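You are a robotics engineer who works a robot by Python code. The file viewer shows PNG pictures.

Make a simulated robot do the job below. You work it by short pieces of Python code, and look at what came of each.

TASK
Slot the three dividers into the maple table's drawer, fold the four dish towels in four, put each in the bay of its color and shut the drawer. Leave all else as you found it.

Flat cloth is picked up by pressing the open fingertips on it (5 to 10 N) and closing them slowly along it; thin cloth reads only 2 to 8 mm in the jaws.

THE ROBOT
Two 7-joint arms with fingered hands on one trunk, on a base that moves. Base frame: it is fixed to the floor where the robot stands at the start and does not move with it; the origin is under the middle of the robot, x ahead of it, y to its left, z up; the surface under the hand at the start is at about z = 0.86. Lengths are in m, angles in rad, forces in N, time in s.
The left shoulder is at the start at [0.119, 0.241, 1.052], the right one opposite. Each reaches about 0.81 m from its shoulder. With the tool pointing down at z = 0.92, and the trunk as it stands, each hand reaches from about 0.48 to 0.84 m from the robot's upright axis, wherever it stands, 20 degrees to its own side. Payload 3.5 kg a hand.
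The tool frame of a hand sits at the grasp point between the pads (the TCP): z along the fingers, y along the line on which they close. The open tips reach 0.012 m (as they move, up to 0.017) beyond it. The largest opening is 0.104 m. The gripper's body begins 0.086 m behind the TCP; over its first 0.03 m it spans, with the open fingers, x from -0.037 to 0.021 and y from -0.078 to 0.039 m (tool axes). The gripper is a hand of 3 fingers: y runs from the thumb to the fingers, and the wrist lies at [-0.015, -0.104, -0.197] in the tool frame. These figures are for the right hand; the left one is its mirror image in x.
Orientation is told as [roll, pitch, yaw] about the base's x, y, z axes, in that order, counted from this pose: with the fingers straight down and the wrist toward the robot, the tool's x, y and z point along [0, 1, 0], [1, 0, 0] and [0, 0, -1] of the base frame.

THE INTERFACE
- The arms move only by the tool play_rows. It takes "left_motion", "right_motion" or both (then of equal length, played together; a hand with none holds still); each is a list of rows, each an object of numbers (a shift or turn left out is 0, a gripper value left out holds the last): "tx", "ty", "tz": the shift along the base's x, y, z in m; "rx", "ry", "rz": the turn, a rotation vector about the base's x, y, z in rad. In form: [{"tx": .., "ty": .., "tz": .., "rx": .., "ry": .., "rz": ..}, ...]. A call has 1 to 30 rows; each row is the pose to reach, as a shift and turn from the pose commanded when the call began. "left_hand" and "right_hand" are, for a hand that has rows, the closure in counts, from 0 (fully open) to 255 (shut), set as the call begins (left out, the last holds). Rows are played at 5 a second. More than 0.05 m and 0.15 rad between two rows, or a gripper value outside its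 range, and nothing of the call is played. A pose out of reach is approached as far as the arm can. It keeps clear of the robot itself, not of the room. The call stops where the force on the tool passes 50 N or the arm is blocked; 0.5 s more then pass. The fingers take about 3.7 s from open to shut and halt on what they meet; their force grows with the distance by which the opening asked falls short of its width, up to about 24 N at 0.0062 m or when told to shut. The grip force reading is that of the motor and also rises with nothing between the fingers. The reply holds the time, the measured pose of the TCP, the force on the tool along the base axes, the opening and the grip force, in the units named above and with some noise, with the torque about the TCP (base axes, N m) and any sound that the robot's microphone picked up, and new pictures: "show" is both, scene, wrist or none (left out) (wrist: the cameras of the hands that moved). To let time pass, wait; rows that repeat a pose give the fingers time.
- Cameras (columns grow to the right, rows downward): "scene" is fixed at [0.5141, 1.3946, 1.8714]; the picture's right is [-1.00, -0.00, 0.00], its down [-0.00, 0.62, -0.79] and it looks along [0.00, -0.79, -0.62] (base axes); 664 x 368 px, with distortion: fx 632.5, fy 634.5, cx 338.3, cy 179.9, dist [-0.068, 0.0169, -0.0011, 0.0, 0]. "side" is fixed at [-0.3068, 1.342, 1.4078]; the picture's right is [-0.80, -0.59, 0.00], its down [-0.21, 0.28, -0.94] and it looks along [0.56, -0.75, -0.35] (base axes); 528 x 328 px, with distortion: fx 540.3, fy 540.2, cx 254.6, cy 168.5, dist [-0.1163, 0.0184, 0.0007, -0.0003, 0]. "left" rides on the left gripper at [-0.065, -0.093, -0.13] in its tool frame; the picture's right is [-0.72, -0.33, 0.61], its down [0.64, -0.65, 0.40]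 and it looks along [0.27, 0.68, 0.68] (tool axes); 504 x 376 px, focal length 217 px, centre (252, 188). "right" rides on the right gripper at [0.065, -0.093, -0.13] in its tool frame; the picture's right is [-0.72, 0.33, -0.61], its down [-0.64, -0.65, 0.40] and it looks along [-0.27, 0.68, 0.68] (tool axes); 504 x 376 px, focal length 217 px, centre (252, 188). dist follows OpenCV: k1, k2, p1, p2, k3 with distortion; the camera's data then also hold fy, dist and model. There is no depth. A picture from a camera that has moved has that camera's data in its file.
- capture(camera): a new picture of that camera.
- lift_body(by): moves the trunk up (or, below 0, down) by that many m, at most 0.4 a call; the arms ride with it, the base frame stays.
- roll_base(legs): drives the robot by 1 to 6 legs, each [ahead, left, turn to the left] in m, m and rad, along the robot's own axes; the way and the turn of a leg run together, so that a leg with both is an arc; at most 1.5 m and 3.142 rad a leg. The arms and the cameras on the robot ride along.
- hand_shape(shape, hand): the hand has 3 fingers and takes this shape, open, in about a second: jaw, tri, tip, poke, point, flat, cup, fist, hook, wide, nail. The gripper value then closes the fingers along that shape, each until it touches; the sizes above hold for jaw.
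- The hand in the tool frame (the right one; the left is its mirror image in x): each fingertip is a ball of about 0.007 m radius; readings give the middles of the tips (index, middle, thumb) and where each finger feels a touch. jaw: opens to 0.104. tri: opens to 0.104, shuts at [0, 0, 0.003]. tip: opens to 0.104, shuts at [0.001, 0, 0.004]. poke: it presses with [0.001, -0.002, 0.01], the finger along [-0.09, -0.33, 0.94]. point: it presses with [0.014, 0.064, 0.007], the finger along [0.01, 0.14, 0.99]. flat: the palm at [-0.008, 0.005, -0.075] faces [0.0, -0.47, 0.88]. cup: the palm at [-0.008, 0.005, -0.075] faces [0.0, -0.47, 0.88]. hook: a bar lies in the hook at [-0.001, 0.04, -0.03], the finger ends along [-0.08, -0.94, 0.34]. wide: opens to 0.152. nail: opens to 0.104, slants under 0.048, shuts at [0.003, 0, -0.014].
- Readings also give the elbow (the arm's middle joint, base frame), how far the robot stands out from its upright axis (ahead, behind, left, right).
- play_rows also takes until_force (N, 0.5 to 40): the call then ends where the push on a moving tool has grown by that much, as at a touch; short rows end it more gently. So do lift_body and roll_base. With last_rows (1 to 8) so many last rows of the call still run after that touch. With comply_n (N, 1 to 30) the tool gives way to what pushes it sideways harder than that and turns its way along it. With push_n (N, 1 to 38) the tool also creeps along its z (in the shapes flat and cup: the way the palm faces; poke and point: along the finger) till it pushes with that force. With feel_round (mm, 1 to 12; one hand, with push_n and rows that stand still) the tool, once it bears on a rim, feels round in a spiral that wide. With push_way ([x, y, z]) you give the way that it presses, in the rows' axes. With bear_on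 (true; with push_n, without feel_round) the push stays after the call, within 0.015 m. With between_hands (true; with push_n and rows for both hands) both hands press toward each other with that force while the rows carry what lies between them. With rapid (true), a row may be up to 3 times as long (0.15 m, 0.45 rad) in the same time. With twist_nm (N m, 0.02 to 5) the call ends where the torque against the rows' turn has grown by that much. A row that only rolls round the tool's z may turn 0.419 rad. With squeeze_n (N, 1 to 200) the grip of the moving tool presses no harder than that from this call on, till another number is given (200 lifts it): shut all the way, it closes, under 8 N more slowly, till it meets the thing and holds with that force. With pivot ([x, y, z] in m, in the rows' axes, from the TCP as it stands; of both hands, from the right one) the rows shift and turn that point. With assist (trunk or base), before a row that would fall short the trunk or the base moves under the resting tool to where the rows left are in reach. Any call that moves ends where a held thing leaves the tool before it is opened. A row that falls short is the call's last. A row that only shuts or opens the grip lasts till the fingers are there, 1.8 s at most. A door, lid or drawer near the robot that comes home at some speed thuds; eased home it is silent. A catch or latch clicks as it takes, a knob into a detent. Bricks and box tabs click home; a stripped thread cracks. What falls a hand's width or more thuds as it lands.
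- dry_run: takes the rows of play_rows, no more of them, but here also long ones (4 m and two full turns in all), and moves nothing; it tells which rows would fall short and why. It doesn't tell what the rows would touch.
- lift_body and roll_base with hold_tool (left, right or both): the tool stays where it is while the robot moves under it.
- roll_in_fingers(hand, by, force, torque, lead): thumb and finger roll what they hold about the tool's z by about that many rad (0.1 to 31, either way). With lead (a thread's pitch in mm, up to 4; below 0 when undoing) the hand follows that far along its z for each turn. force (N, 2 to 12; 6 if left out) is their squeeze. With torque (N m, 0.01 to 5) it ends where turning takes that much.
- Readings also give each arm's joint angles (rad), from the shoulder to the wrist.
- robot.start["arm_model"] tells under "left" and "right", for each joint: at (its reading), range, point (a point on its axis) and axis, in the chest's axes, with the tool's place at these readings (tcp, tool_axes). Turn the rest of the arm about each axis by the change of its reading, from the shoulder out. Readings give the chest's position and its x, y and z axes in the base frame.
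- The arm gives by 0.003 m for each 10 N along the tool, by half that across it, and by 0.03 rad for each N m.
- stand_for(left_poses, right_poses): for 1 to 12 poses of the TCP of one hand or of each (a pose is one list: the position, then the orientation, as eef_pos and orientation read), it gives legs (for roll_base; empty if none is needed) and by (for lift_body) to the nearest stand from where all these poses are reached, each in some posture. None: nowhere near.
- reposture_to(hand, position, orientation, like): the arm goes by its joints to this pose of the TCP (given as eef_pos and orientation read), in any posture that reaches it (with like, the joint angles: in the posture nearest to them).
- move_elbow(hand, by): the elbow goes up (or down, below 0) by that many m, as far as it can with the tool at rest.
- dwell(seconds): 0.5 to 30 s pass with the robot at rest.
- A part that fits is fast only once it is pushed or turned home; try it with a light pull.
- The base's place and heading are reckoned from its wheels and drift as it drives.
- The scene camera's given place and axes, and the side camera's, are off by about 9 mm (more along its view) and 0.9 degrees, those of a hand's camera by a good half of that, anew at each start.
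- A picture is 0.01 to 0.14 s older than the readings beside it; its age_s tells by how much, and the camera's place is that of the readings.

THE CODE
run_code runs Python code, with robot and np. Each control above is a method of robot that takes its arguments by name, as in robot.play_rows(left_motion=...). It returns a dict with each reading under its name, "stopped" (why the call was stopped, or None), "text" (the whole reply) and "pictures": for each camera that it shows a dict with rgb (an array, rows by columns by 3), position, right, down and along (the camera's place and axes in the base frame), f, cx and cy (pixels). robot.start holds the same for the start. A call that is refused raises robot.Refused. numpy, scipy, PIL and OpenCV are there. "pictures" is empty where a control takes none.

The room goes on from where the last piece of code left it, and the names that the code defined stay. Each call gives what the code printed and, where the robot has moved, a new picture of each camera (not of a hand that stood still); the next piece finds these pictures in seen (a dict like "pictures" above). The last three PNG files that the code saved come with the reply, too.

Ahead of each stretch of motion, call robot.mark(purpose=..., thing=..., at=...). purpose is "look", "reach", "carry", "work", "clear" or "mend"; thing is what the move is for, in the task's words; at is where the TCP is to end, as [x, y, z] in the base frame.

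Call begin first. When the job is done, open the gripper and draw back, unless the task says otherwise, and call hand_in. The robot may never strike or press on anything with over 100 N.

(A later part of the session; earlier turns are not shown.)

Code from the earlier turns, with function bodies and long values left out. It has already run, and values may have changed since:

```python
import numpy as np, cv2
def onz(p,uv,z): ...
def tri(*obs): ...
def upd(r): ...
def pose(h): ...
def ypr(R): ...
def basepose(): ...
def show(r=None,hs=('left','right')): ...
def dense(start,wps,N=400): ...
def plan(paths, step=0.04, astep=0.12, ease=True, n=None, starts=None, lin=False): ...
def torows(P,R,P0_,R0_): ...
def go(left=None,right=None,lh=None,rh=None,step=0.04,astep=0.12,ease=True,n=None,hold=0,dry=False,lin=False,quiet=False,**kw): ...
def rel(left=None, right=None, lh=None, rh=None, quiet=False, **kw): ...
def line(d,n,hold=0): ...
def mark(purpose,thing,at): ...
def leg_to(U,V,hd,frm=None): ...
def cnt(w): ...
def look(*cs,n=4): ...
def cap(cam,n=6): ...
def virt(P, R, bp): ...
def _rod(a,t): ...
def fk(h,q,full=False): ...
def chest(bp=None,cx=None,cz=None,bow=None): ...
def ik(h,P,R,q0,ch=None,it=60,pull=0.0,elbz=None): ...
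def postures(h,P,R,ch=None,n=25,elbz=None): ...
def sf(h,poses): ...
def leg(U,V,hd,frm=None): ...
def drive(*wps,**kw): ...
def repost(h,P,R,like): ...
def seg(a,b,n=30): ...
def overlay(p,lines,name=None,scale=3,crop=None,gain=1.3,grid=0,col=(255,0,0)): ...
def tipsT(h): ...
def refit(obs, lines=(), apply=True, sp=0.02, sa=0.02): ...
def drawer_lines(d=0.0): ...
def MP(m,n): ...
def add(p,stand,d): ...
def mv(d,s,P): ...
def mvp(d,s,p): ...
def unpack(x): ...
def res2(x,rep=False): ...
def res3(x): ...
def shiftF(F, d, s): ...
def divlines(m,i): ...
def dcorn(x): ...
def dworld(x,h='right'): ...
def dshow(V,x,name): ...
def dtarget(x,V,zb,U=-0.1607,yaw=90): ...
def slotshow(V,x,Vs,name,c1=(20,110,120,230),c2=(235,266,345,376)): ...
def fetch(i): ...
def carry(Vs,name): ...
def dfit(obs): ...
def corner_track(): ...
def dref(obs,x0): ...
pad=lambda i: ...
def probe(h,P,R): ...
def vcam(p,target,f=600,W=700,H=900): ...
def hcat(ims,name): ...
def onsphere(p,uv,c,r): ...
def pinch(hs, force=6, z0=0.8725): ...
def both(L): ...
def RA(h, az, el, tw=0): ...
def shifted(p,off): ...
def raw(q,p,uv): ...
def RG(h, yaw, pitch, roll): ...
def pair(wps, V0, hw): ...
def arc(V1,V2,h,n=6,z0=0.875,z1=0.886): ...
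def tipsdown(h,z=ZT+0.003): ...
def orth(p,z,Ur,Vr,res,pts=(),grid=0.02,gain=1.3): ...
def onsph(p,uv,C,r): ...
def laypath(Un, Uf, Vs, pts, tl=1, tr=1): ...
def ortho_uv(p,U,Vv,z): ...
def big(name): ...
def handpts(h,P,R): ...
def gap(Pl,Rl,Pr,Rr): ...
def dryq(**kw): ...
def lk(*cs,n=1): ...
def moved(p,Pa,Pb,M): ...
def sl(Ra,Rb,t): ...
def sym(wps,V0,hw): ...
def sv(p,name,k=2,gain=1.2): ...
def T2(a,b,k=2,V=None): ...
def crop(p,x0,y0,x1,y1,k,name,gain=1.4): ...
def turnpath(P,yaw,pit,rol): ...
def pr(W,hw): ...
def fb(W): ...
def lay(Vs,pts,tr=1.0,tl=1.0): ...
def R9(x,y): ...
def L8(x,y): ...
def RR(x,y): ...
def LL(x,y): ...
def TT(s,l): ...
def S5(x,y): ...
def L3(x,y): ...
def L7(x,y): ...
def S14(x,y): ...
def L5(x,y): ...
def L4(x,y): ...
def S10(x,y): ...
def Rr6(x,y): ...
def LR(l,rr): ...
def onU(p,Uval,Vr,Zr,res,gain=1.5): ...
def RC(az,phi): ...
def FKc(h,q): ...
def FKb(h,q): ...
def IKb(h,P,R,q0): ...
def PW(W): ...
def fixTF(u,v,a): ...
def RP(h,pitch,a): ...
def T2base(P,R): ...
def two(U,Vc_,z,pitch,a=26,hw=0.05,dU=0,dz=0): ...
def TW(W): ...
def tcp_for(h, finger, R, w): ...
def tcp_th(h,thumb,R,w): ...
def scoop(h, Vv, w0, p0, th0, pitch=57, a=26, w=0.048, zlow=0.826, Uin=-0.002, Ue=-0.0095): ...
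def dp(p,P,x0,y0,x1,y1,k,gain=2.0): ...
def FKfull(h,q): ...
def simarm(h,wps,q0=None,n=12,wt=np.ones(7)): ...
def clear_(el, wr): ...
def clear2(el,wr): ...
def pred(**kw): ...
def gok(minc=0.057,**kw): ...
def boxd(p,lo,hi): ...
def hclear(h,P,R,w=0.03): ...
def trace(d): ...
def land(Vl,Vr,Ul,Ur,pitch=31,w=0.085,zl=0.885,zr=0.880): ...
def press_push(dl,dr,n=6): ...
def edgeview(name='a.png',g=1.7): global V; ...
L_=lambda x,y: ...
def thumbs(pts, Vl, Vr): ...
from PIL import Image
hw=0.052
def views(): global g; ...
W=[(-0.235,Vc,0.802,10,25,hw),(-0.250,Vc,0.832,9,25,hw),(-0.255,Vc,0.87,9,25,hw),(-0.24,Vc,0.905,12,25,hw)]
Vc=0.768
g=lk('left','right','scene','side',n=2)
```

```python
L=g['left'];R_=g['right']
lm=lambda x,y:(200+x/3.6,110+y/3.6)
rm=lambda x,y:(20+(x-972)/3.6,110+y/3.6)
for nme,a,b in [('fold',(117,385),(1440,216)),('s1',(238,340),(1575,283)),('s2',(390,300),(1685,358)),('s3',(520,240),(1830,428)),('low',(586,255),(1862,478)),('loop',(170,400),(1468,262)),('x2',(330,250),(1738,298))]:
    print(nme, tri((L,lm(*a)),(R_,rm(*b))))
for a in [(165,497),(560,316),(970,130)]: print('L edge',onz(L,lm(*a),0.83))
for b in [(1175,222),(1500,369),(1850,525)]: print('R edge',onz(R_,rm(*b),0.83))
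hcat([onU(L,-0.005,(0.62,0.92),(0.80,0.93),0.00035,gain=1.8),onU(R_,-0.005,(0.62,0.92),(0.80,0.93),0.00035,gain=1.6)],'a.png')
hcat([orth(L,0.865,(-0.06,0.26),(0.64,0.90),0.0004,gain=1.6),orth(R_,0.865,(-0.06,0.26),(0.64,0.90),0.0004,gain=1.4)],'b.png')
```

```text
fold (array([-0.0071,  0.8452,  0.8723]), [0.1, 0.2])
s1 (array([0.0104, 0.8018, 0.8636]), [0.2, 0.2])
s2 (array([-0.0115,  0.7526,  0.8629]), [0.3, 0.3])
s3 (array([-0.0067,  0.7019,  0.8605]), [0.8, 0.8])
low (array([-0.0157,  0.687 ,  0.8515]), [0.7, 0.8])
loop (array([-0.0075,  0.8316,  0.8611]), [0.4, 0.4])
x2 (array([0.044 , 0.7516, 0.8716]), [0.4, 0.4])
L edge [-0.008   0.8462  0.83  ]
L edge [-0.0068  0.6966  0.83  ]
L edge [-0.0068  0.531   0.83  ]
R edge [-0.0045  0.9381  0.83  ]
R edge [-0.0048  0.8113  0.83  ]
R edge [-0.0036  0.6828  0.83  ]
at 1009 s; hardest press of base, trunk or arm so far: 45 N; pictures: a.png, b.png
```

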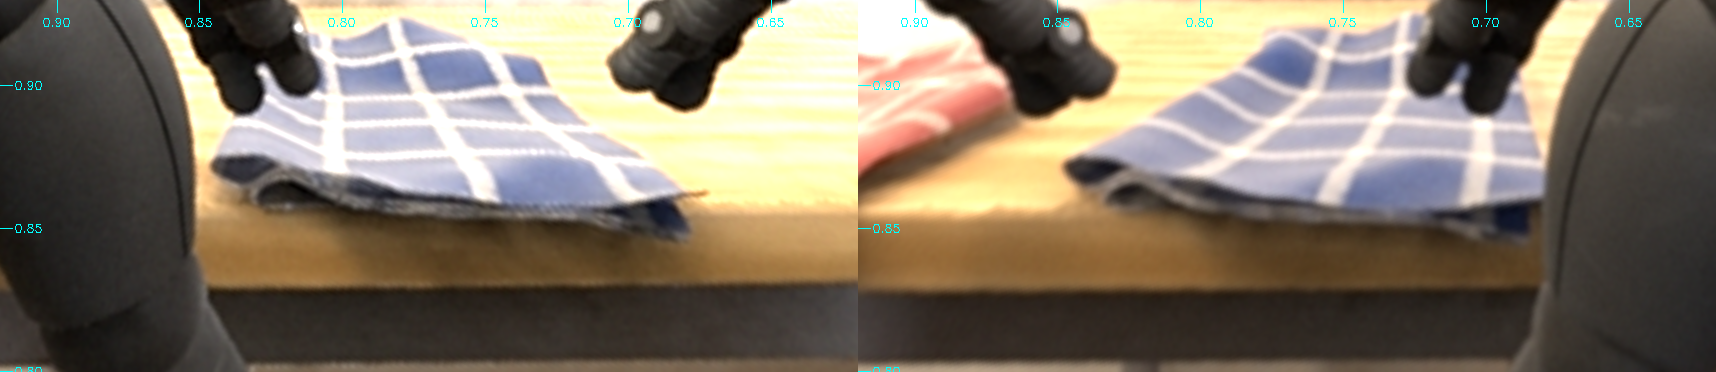

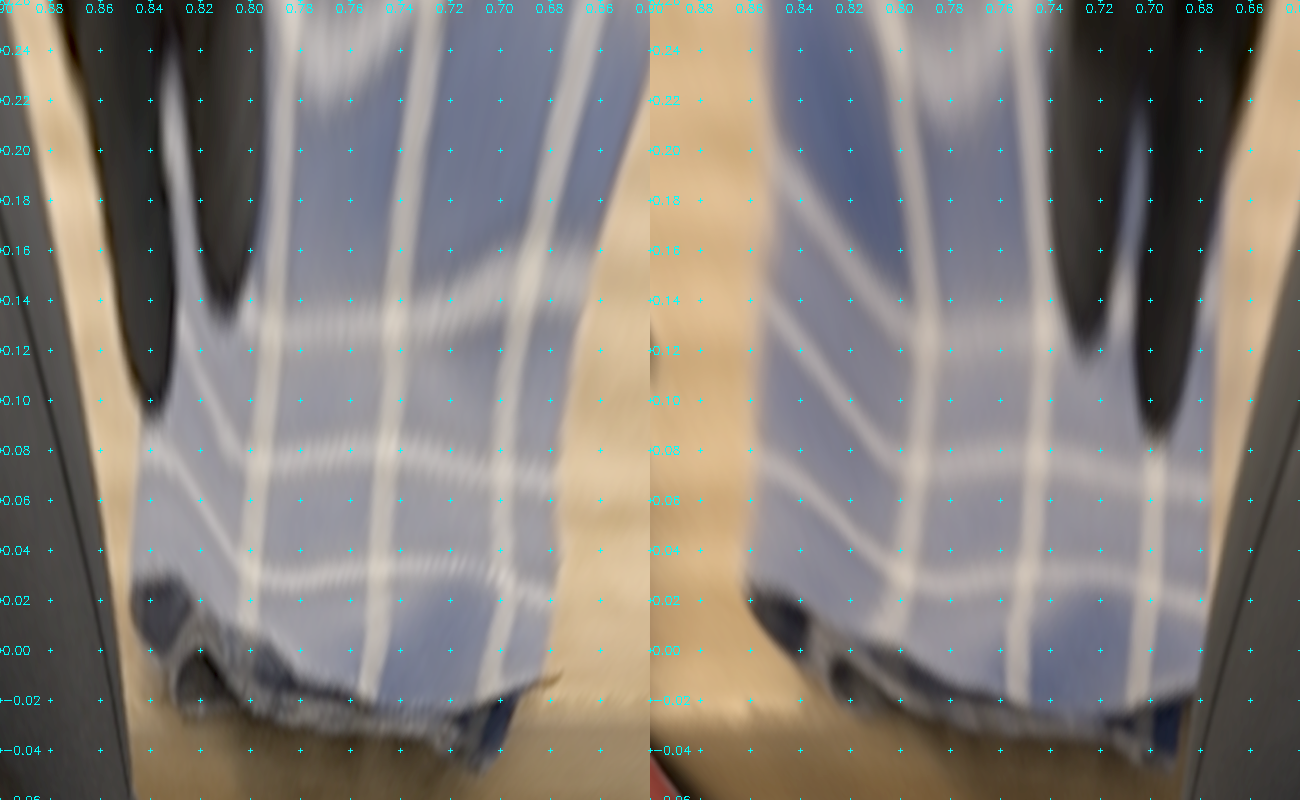

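```python
fixTF(-0.006,0,0)
import dis
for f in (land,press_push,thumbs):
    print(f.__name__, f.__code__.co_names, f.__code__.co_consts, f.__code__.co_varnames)
dis.dis(press_push)
```

```text
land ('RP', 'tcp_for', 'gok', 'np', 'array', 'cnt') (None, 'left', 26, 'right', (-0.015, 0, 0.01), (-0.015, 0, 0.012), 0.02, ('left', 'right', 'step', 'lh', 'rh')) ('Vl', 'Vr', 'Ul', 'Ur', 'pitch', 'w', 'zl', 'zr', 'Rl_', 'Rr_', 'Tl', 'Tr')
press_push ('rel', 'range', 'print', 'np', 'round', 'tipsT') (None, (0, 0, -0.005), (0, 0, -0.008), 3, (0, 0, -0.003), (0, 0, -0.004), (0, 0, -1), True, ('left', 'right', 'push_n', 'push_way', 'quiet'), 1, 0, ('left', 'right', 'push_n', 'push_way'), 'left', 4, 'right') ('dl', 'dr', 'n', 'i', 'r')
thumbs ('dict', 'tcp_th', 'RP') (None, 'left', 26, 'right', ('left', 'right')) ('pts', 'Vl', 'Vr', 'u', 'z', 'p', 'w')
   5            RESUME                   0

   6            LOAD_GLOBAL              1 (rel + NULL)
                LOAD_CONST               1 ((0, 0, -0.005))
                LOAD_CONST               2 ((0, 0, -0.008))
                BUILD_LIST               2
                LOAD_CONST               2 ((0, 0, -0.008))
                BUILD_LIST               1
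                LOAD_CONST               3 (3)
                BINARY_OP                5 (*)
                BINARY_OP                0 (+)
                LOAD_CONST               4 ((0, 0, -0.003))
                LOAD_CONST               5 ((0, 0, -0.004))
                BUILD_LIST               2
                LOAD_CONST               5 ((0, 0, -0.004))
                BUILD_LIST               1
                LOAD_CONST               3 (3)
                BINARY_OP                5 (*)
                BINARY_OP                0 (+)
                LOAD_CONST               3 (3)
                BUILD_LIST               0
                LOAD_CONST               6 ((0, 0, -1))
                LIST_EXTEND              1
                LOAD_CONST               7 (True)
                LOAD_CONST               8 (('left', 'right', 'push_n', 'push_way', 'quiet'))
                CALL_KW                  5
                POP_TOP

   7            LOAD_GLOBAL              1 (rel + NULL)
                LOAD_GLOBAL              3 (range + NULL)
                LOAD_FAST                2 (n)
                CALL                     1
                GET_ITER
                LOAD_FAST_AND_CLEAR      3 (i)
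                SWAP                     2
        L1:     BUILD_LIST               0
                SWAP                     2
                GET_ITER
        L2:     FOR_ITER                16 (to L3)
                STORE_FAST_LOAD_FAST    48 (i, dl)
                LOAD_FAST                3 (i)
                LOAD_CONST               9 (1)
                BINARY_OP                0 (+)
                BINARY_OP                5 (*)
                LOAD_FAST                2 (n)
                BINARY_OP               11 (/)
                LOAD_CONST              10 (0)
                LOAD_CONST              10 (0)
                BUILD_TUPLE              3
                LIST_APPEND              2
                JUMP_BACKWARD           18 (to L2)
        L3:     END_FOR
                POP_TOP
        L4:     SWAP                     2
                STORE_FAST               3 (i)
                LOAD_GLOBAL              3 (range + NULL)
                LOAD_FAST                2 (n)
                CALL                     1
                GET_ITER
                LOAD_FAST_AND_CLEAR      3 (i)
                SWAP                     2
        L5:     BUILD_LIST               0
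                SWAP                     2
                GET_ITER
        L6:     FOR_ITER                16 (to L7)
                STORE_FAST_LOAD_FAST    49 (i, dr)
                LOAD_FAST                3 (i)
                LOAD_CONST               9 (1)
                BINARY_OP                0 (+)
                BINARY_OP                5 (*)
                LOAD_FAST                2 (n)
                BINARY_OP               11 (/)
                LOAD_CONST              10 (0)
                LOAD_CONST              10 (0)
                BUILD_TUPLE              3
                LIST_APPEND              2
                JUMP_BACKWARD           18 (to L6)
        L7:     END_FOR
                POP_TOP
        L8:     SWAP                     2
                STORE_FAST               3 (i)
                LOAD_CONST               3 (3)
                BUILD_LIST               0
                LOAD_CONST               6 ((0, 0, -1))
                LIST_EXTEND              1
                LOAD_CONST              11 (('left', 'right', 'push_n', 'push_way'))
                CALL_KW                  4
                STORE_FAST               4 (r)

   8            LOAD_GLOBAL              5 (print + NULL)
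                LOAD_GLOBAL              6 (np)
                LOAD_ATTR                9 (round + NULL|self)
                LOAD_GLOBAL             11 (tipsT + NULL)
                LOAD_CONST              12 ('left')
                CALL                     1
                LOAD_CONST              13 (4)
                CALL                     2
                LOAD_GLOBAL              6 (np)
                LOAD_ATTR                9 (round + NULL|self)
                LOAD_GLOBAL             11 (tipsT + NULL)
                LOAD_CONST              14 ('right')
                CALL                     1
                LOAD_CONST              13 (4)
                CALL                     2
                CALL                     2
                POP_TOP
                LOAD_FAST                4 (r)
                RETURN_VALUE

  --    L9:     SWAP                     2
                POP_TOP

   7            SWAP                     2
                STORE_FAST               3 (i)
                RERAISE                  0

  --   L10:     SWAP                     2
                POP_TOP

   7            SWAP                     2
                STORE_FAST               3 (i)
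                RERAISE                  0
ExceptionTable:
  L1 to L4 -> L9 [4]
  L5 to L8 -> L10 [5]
at 1009 s; hardest press of base, trunk or arm so far: 45 N; pictures: none, as the robot has not moved
```

```python
Vl,Vr=0.808,0.708
mark('reach','blue dish towel',(0.01,0.758,0.86))
land(Vl,Vr,0.05,0.046,zl=0.884,zr=0.88)
mark('work','blue dish towel',(-0.01,0.758,0.85))
r=press_push(-0.022,-0.016)
edgeview('a.png')
```

```text
pred {'left': (np.float64(0.197), [-0.37, 1.1, 1.01], [1.71, 0.52, -1.65, 1.4, 0.22, -0.52, 1.78]), 'right': (np.float64(0.106), [-0.37, 0.41, 0.93], [1.41, 0.37, -1.18, 1.36, 0.26, -0.65, 1.32])}
t=1010.3 stopped=None base [-0.76   0.742 -0.56 ] chest z 1.0546
  left [0.0057 0.8071 0.8626] [ -0.2  31.4 -25.8] F [-0.3  0.3 -0.2] w 0.0871 gf 0.0 elb [-0.37  1.1   1.  ] q [1.7, 0.52, -1.64, 1.4, 0.21, -0.52, 1.78]
  right [0.0022 0.7087 0.8577] [ 0.1 31.4 26.1] F [-0.7  0.4 -3.3] w 0.0857 gf 0.1 elb [-0.37  0.41  0.93] q [1.4, 0.37, -1.18, 1.35, 0.25, -0.64, 1.32]
  | left joints allow a turn about the tool's z of: [1.396, -1.92]
  | right joints allow a turn about the tool's z of: [1.745, -1.396]
  | hardest press of base, trunk or arm so far: 45 N
  | stops so far: 1
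t=1013.7 stopped=None base [-0.76   0.742 -0.56 ] chest z 1.0547
  left [-0.017   0.8073  0.8503] [ -0.2  31.3 -26. ] F [1.4 0.2 2.7] w 0.0871 gf 0.0 elb [-0.37  1.12  0.99] q [1.64, 0.57, -1.6, 1.51, 0.14, -0.58, 1.8]
  right [-0.0141  0.7089  0.8499] [ 0.1 32.  26.3] F [2.4 0.4 4. ] w 0.0861 gf 0.1 elb [-0.38  0.4   0.92] q [1.34, 0.39, -1.15, 1.44, 0.18, -0.66, 1.34]
  | left joints allow a turn about the tool's z of: [1.571, -2.269]
  | right joints allow a turn about the tool's z of: [1.92, -1.571]
  | hardest press of base, trunk or arm so far: 45 N
  | stops so far: 1
[[ 0.0257  0.8001  0.876 ]
 [ 0.0296  0.8161  0.8693]
 [-0.0577  0.8065  0.8218]] [[ 0.0289  0.7163  0.8756]
 [ 0.0326  0.7016  0.8691]
 [-0.0557  0.7107  0.8208]]
at 1014 s; hardest press of base, trunk or arm so far: 45 N; pictures: scene, right, left, side, a.png
```

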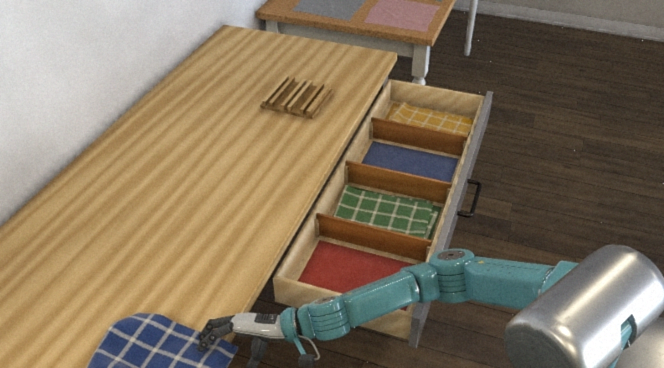

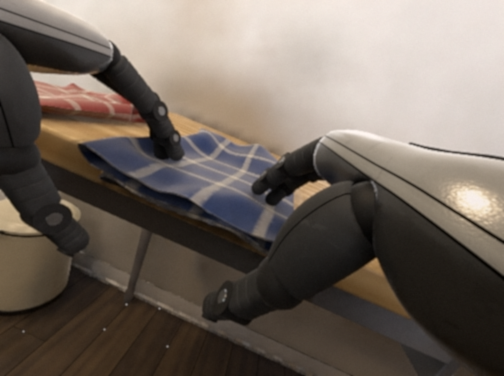

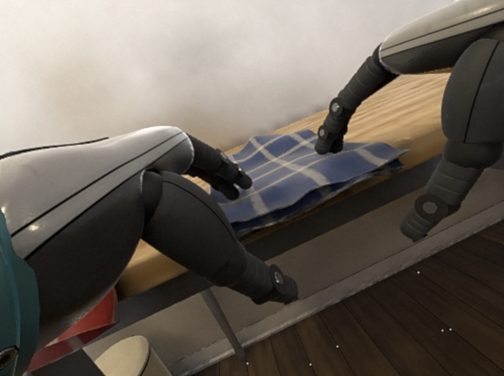

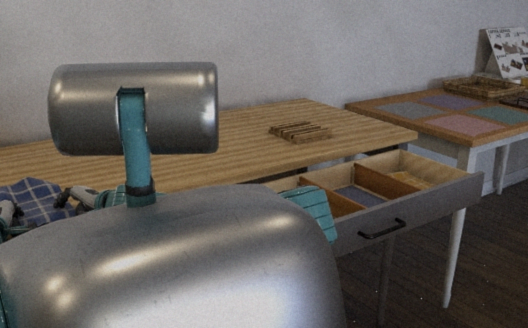

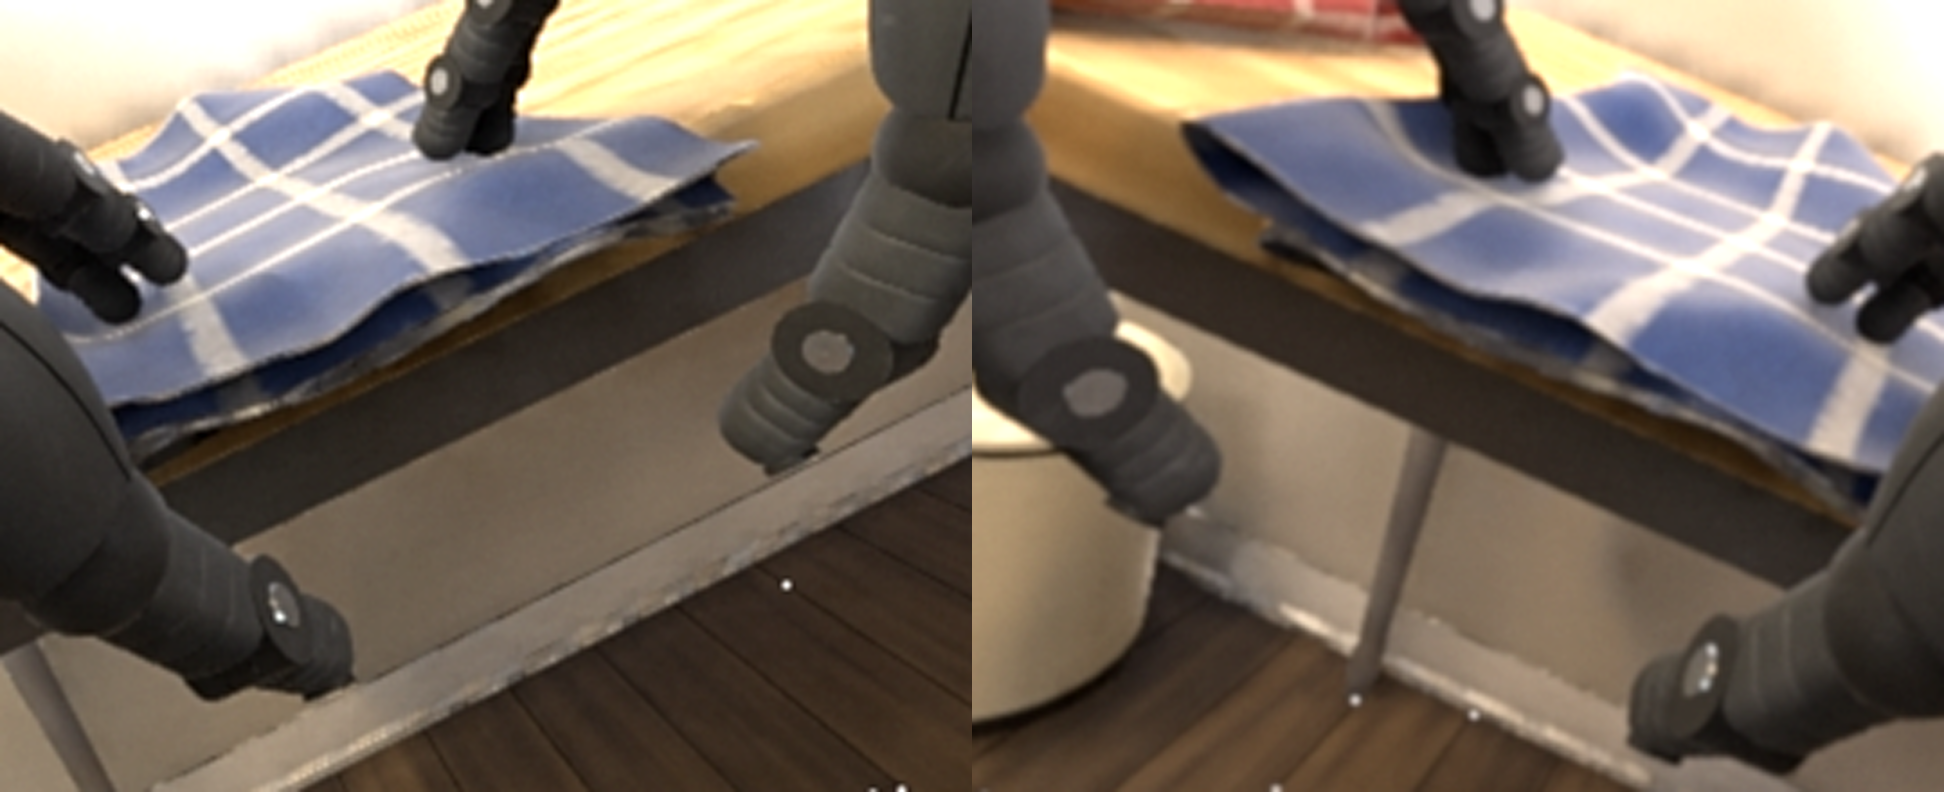

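```python
g=lk('left','right','scene',n=2)
L=g['left'];R_=g['right']
for nme,a,b in [('s1 top',(235,372),(1385,245)),('s2 top',(455,268),(1605,335)),('s3 top',(652,197),(1828,463)),('low corner',(732,207),(1858,508)),('s1 low',(255,412),(1375,280)),('s2 low',(465,305),(1600,372))]:
    print(nme, tri((L,lm(*a)),(R_,rm(*b))))
for a in [(165,487),(560,303),(865,160)]: print('L edge',onz(L,lm(*a),0.83))
for b in [(1055,175),(1500,370),(1850,527)]: print('R edge',onz(R_,rm(*b),0.83))
hcat([onU(L,-0.02,(0.64,0.88),(0.80,0.91),0.00027,gain=2.2),onU(R_,-0.02,(0.64,0.88),(0.80,0.91),0.00027,gain=2.2)],'a.png')
```

```text
s1 top (array([-0.0253,  0.7975,  0.8589]), [0.1, 0.1])
s2 top (array([-0.0293,  0.7485,  0.8619]), [0.1, 0.1])
s3 top (array([-0.0249,  0.7006,  0.8553]), [1.3, 1.5])
low corner (array([-0.0357,  0.693 ,  0.853 ]), [1.2, 1.3])
s1 low (array([-0.0268,  0.797 ,  0.8508]), [1.3, 1.4])
s2 low (array([-0.0268,  0.7479,  0.8528]), [0.6, 0.7])
L edge [-0.0039  0.8221  0.83  ]
L edge [-0.0017  0.7141  0.83  ]
L edge [0.0006 0.6236 0.83  ]
R edge [-0.0021  0.8991  0.83  ]
R edge [-0.0006  0.7784  0.83  ]
R edge [-0.001   0.6887  0.83  ]
at 1014 s; hardest press of base, trunk or arm so far: 45 N; pictures: a.png
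```

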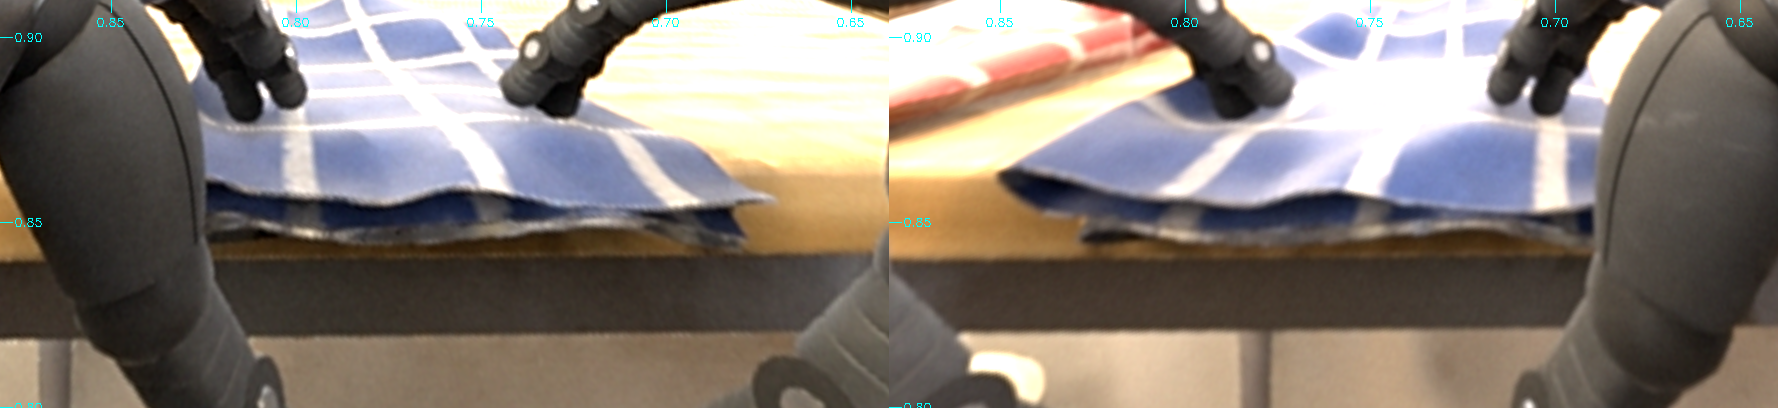

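```python
Vl,Vr=0.807,0.709
mark('reach','blue dish towel',(0.005,0.758,0.87))
d=thumbs([(-0.045,0.828,32,0.085),(-0.020,0.830,33,0.08),(-0.0135,0.832,42,0.06),(-0.012,0.835,46,0.05),(-0.014,0.845,46,0.05),(-0.016,0.852,46,0.05),(-0.012,0.853,45,0.05)],Vl,Vr)
r=gok(**d,lh=cnt(0.05),rh=cnt(0.05),n=15)
print(np.round(tipsT('left'),4),np.round(tipsT('right'),4))
edgeview('a.png')
```

```text
pred {'left': (np.float64(0.183), [-0.38, 1.11, 0.95], [1.48, 0.53, -1.4, 1.43, -0.27, -0.53, 1.89]), 'right': (np.float64(0.063), [-0.39, 0.42, 0.9], [1.26, 0.33, -1.02, 1.37, -0.15, -0.52, 1.4])}
t=1016.5 stopped=stopped in row 9 (left hand): the held thing left the tool; the commanded pose is now the measured one base [-0.76   0.742 -0.56 ] chest z 1.0546
  left [0.0141 0.8082 0.8579] [  0.2  39.9 -26.1] F [-1.1  0.3  0.9] w 0.0508 gf 0.1 elb [-0.38  1.1   0.96] q [1.51, 0.51, -1.45, 1.37, -0.13, -0.5, 1.84]
  right [0.0145 0.7075 0.8578] [-0.2 39.7 26. ] F [-0.7 -0.2 -1.5] w 0.0489 gf 0.0 elb [-0.38  0.42  0.9 ] q [1.29, 0.32, -1.06, 1.31, -0.02, -0.53, 1.35]
  | left_touch: [-, -, [0.0022, -0.0282, 0.0072]]
  | left joints allow a turn about the tool's z of: [1.396, -2.269]
  | right joints allow a turn about the tool's z of: [1.92, -1.396]
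  | hardest press of base, trunk or arm so far: 45 N
  | stops so far: 1
  | stopped in row 9 (left hand): the held thing left the tool; the commanded pose is now the measured one
[[ 0.0389  0.8008  0.8775]
 [ 0.0441  0.8157  0.872 ]
 [-0.0097  0.8064  0.8339]] [[ 0.0396  0.7141  0.8775]
 [ 0.0426  0.6989  0.8705]
 [-0.009   0.7091  0.8346]]
at 1017 s; hardest press of base, trunk or arm so far: 45 N; pictures: scene, right, left, side, a.png
```

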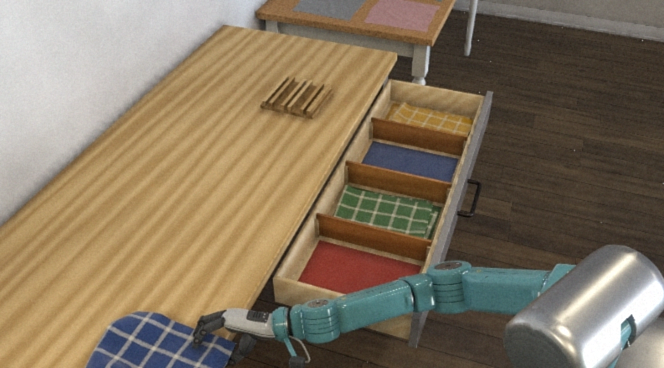

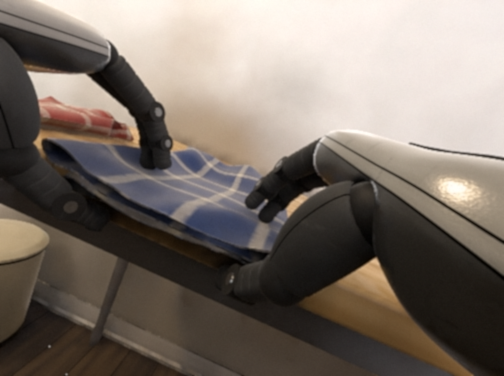

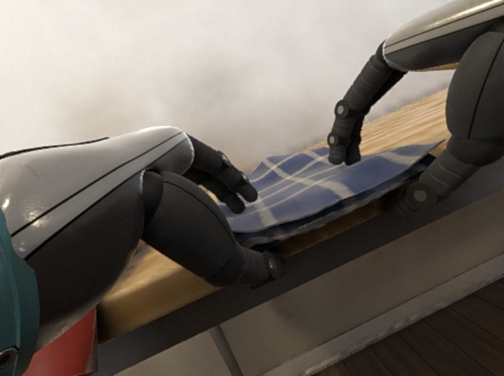

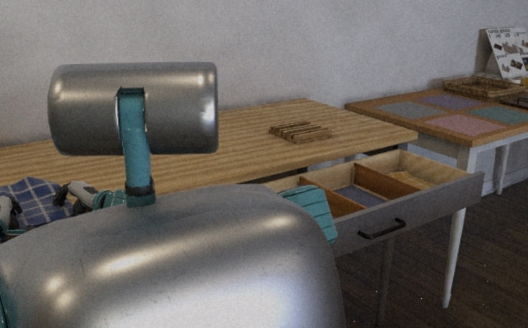

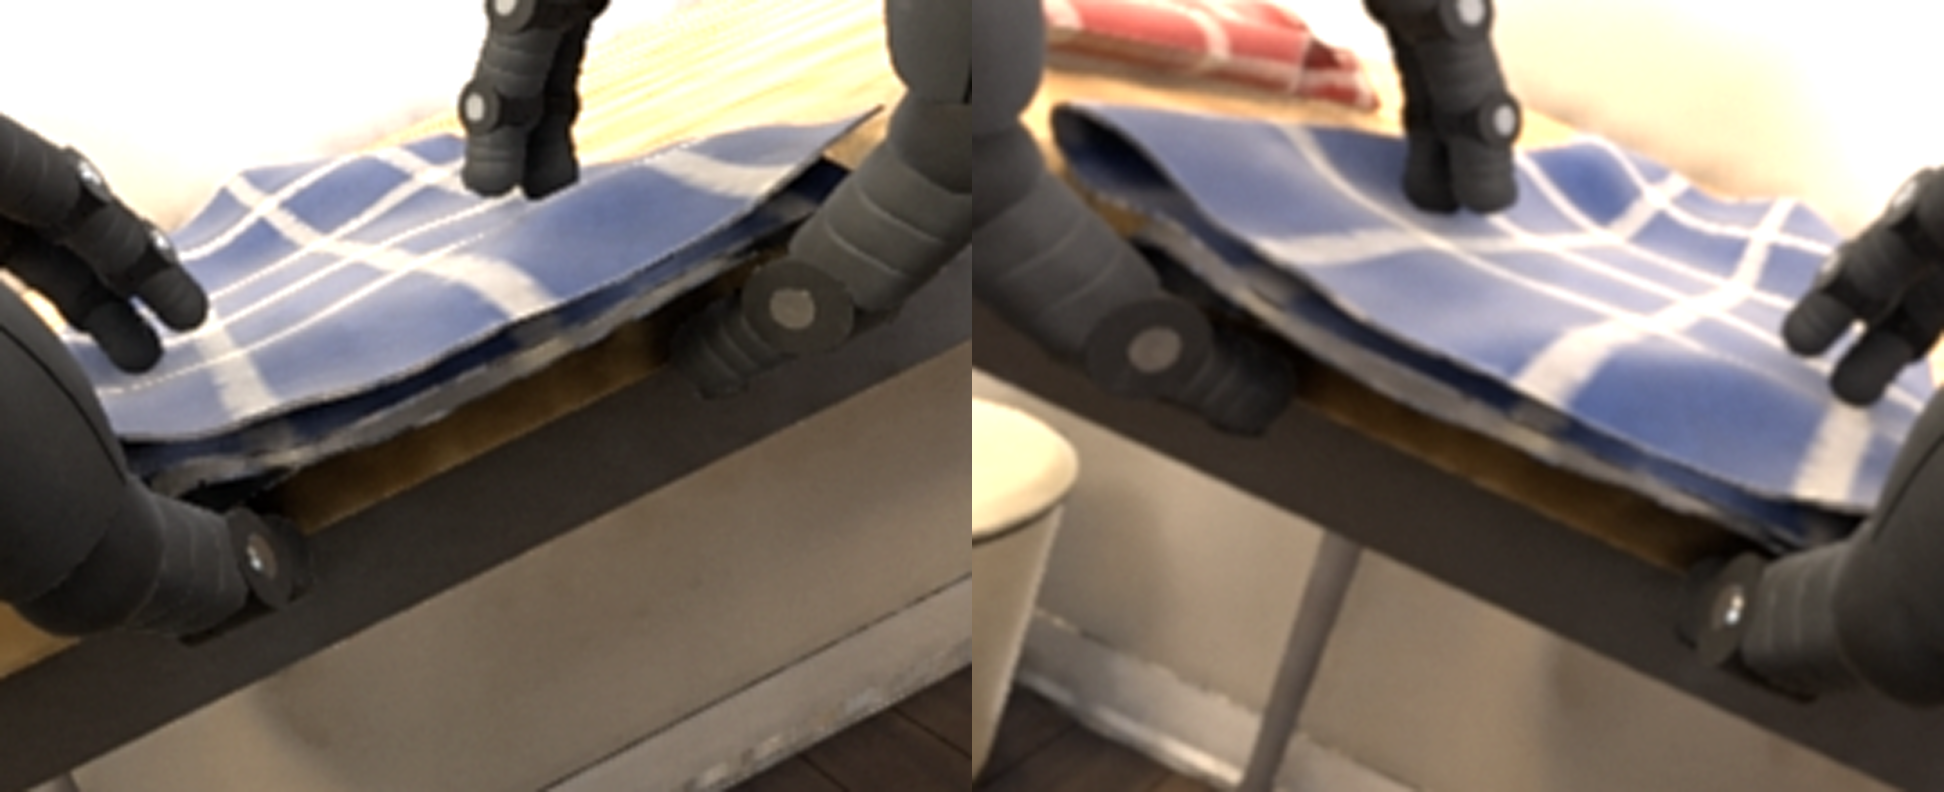

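```python
d=thumbs([(-0.0135,0.837,44,0.05),(-0.015,0.846,46,0.05),(-0.0155,0.852,46,0.05),(-0.013,0.853,45,0.05)],Vl,Vr)
r=gok(**d,n=7,quiet=True); print(r['stopped'])
if r['stopped'] is None:
    r=gok(**thumbs([(-0.013,0.852,42,0.02)],Vl,Vr),lh=cnt(0.02),rh=cnt(0.02),n=6)
print(np.round(tipsT('left'),4),np.round(tipsT('right'),4))
edgeview('a.png')
```

```text
None
pred {'left': (np.float64(0.199), [-0.38, 1.11, 0.95], [1.47, 0.55, -1.41, 1.48, -0.18, -0.55, 1.83]), 'right': (np.float64(0.074), [-0.39, 0.42, 0.89], [1.24, 0.35, -1.03, 1.42, -0.08, -0.57, 1.36])}
t=1020.7 stopped=None base [-0.76   0.742 -0.56 ] chest z 1.0547
  left [-0.0012  0.808   0.8669] [ -0.4  42.1 -25.7] F [-1.   0.   1.1] w 0.017 gf 2.5 elb [-0.38  1.11  0.95] q [1.47, 0.55, -1.4, 1.47, -0.18, -0.55, 1.82]
  right [-0.0011  0.707   0.8666] [-0.  41.9 25.9] F [-0.5  0.8 -1.4] w 0.0164 gf 0.2 elb [-0.39  0.42  0.89] q [1.24, 0.35, -1.02, 1.42, -0.08, -0.57, 1.35]
  | left_touch: [-, -, [0.0014, -0.008, 0.0058]]
  | left joints allow a turn about the tool's z of: [1.745, -2.618]
  | right joints allow a turn about the tool's z of: [2.269, -1.745]
  | hardest press of base, trunk or arm so far: 45 N
  | stops so far: 1
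[[ 0.009   0.802   0.8762]
 [ 0.0154  0.8163  0.8714]
 [-0.0098  0.8066  0.8572]] [[ 0.0076  0.7139  0.8743]
 [ 0.0162  0.6991  0.8706]
 [-0.0108  0.7075  0.8546]]
at 1021 s; hardest press of base, trunk or arm so far: 45 N; pictures: scene, right, left, side, a.png
```

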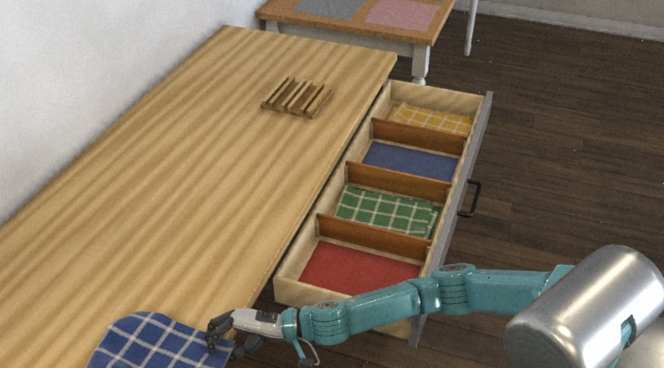

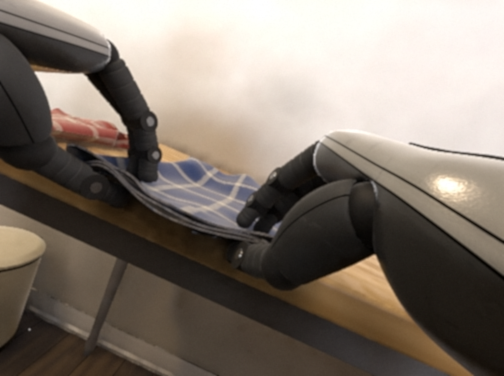

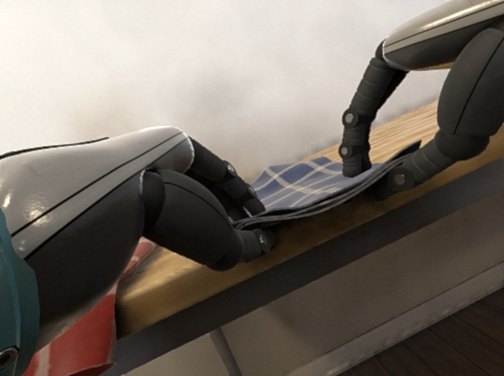

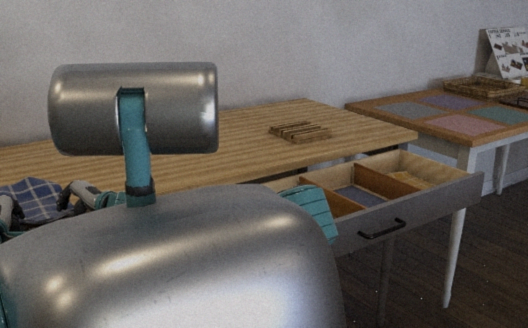

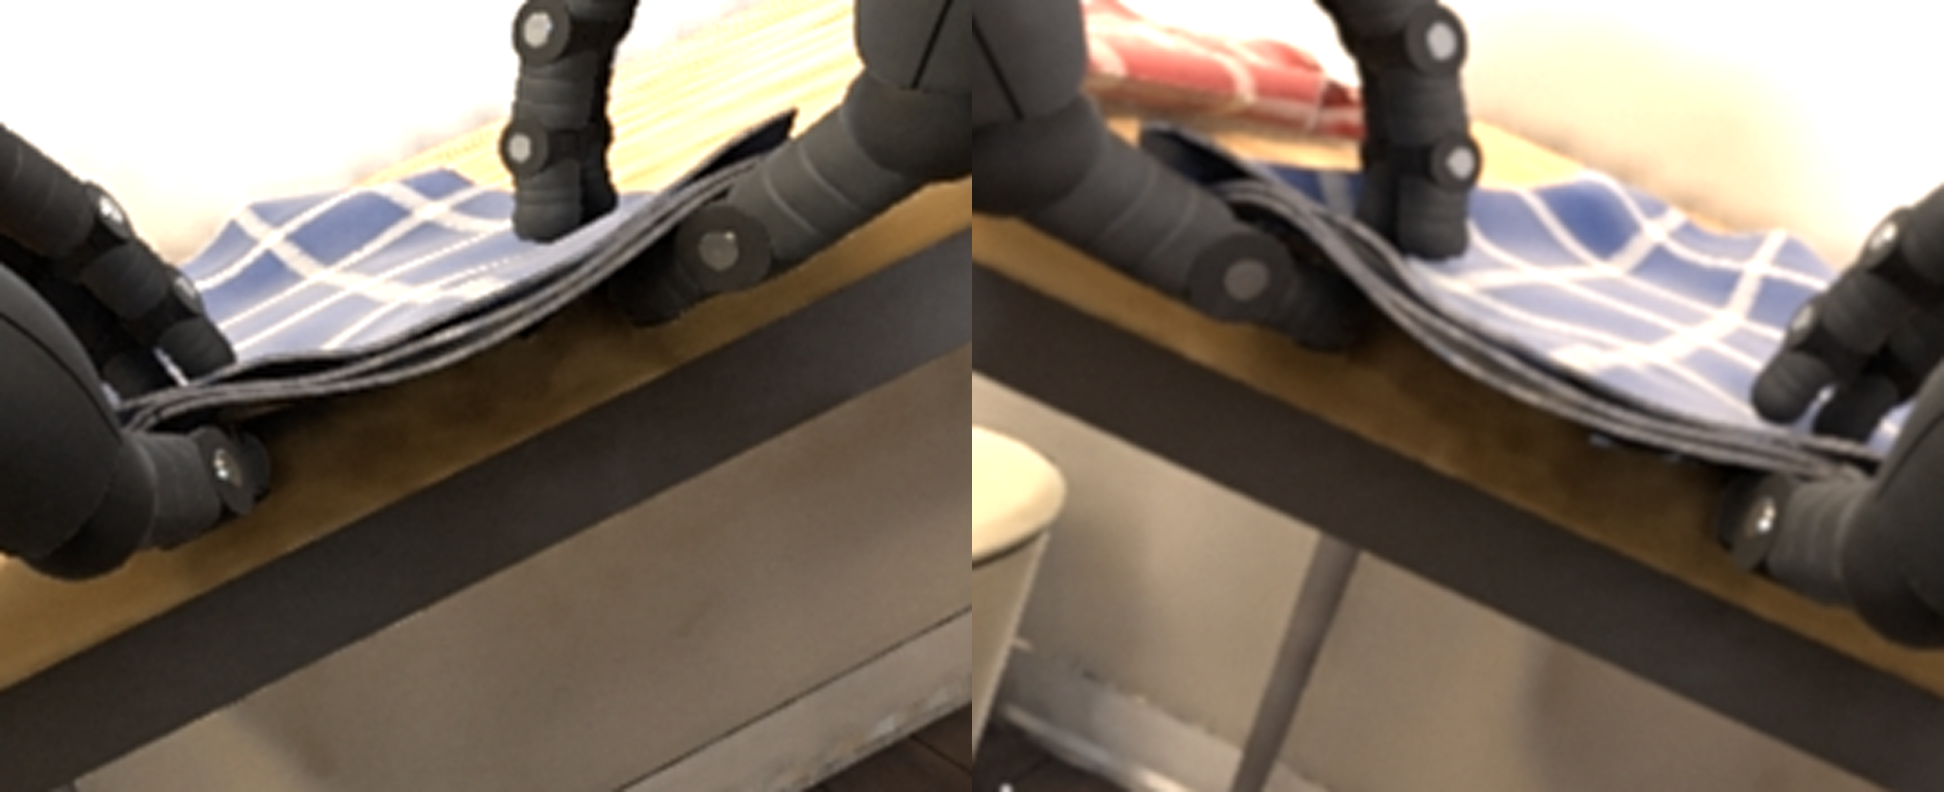

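```python
g=lk('left','right',n=8)
L=g['left'];R_=g['right']
def zoom(p,x0,y0,x1,y1,k,gam=0.45):
    im=np.asarray(p['rgb']).astype(float)[y0:y1,x0:x1]
    im=255*(im/255)**gam
    return np.asarray(Image.fromarray(im.astype(np.uint8)).resize(((x1-x0)*k,(y1-y0)*k),Image.BICUBIC))
Image.fromarray(zoom(L,225,130,435,255,9)).save('a.png')
Image.fromarray(zoom(R_,55,135,285,270,8)).save('b.png')
```

```text
at 1021 s; hardest press of base, trunk or arm so far: 45 N; pictures: a.png, b.png
```

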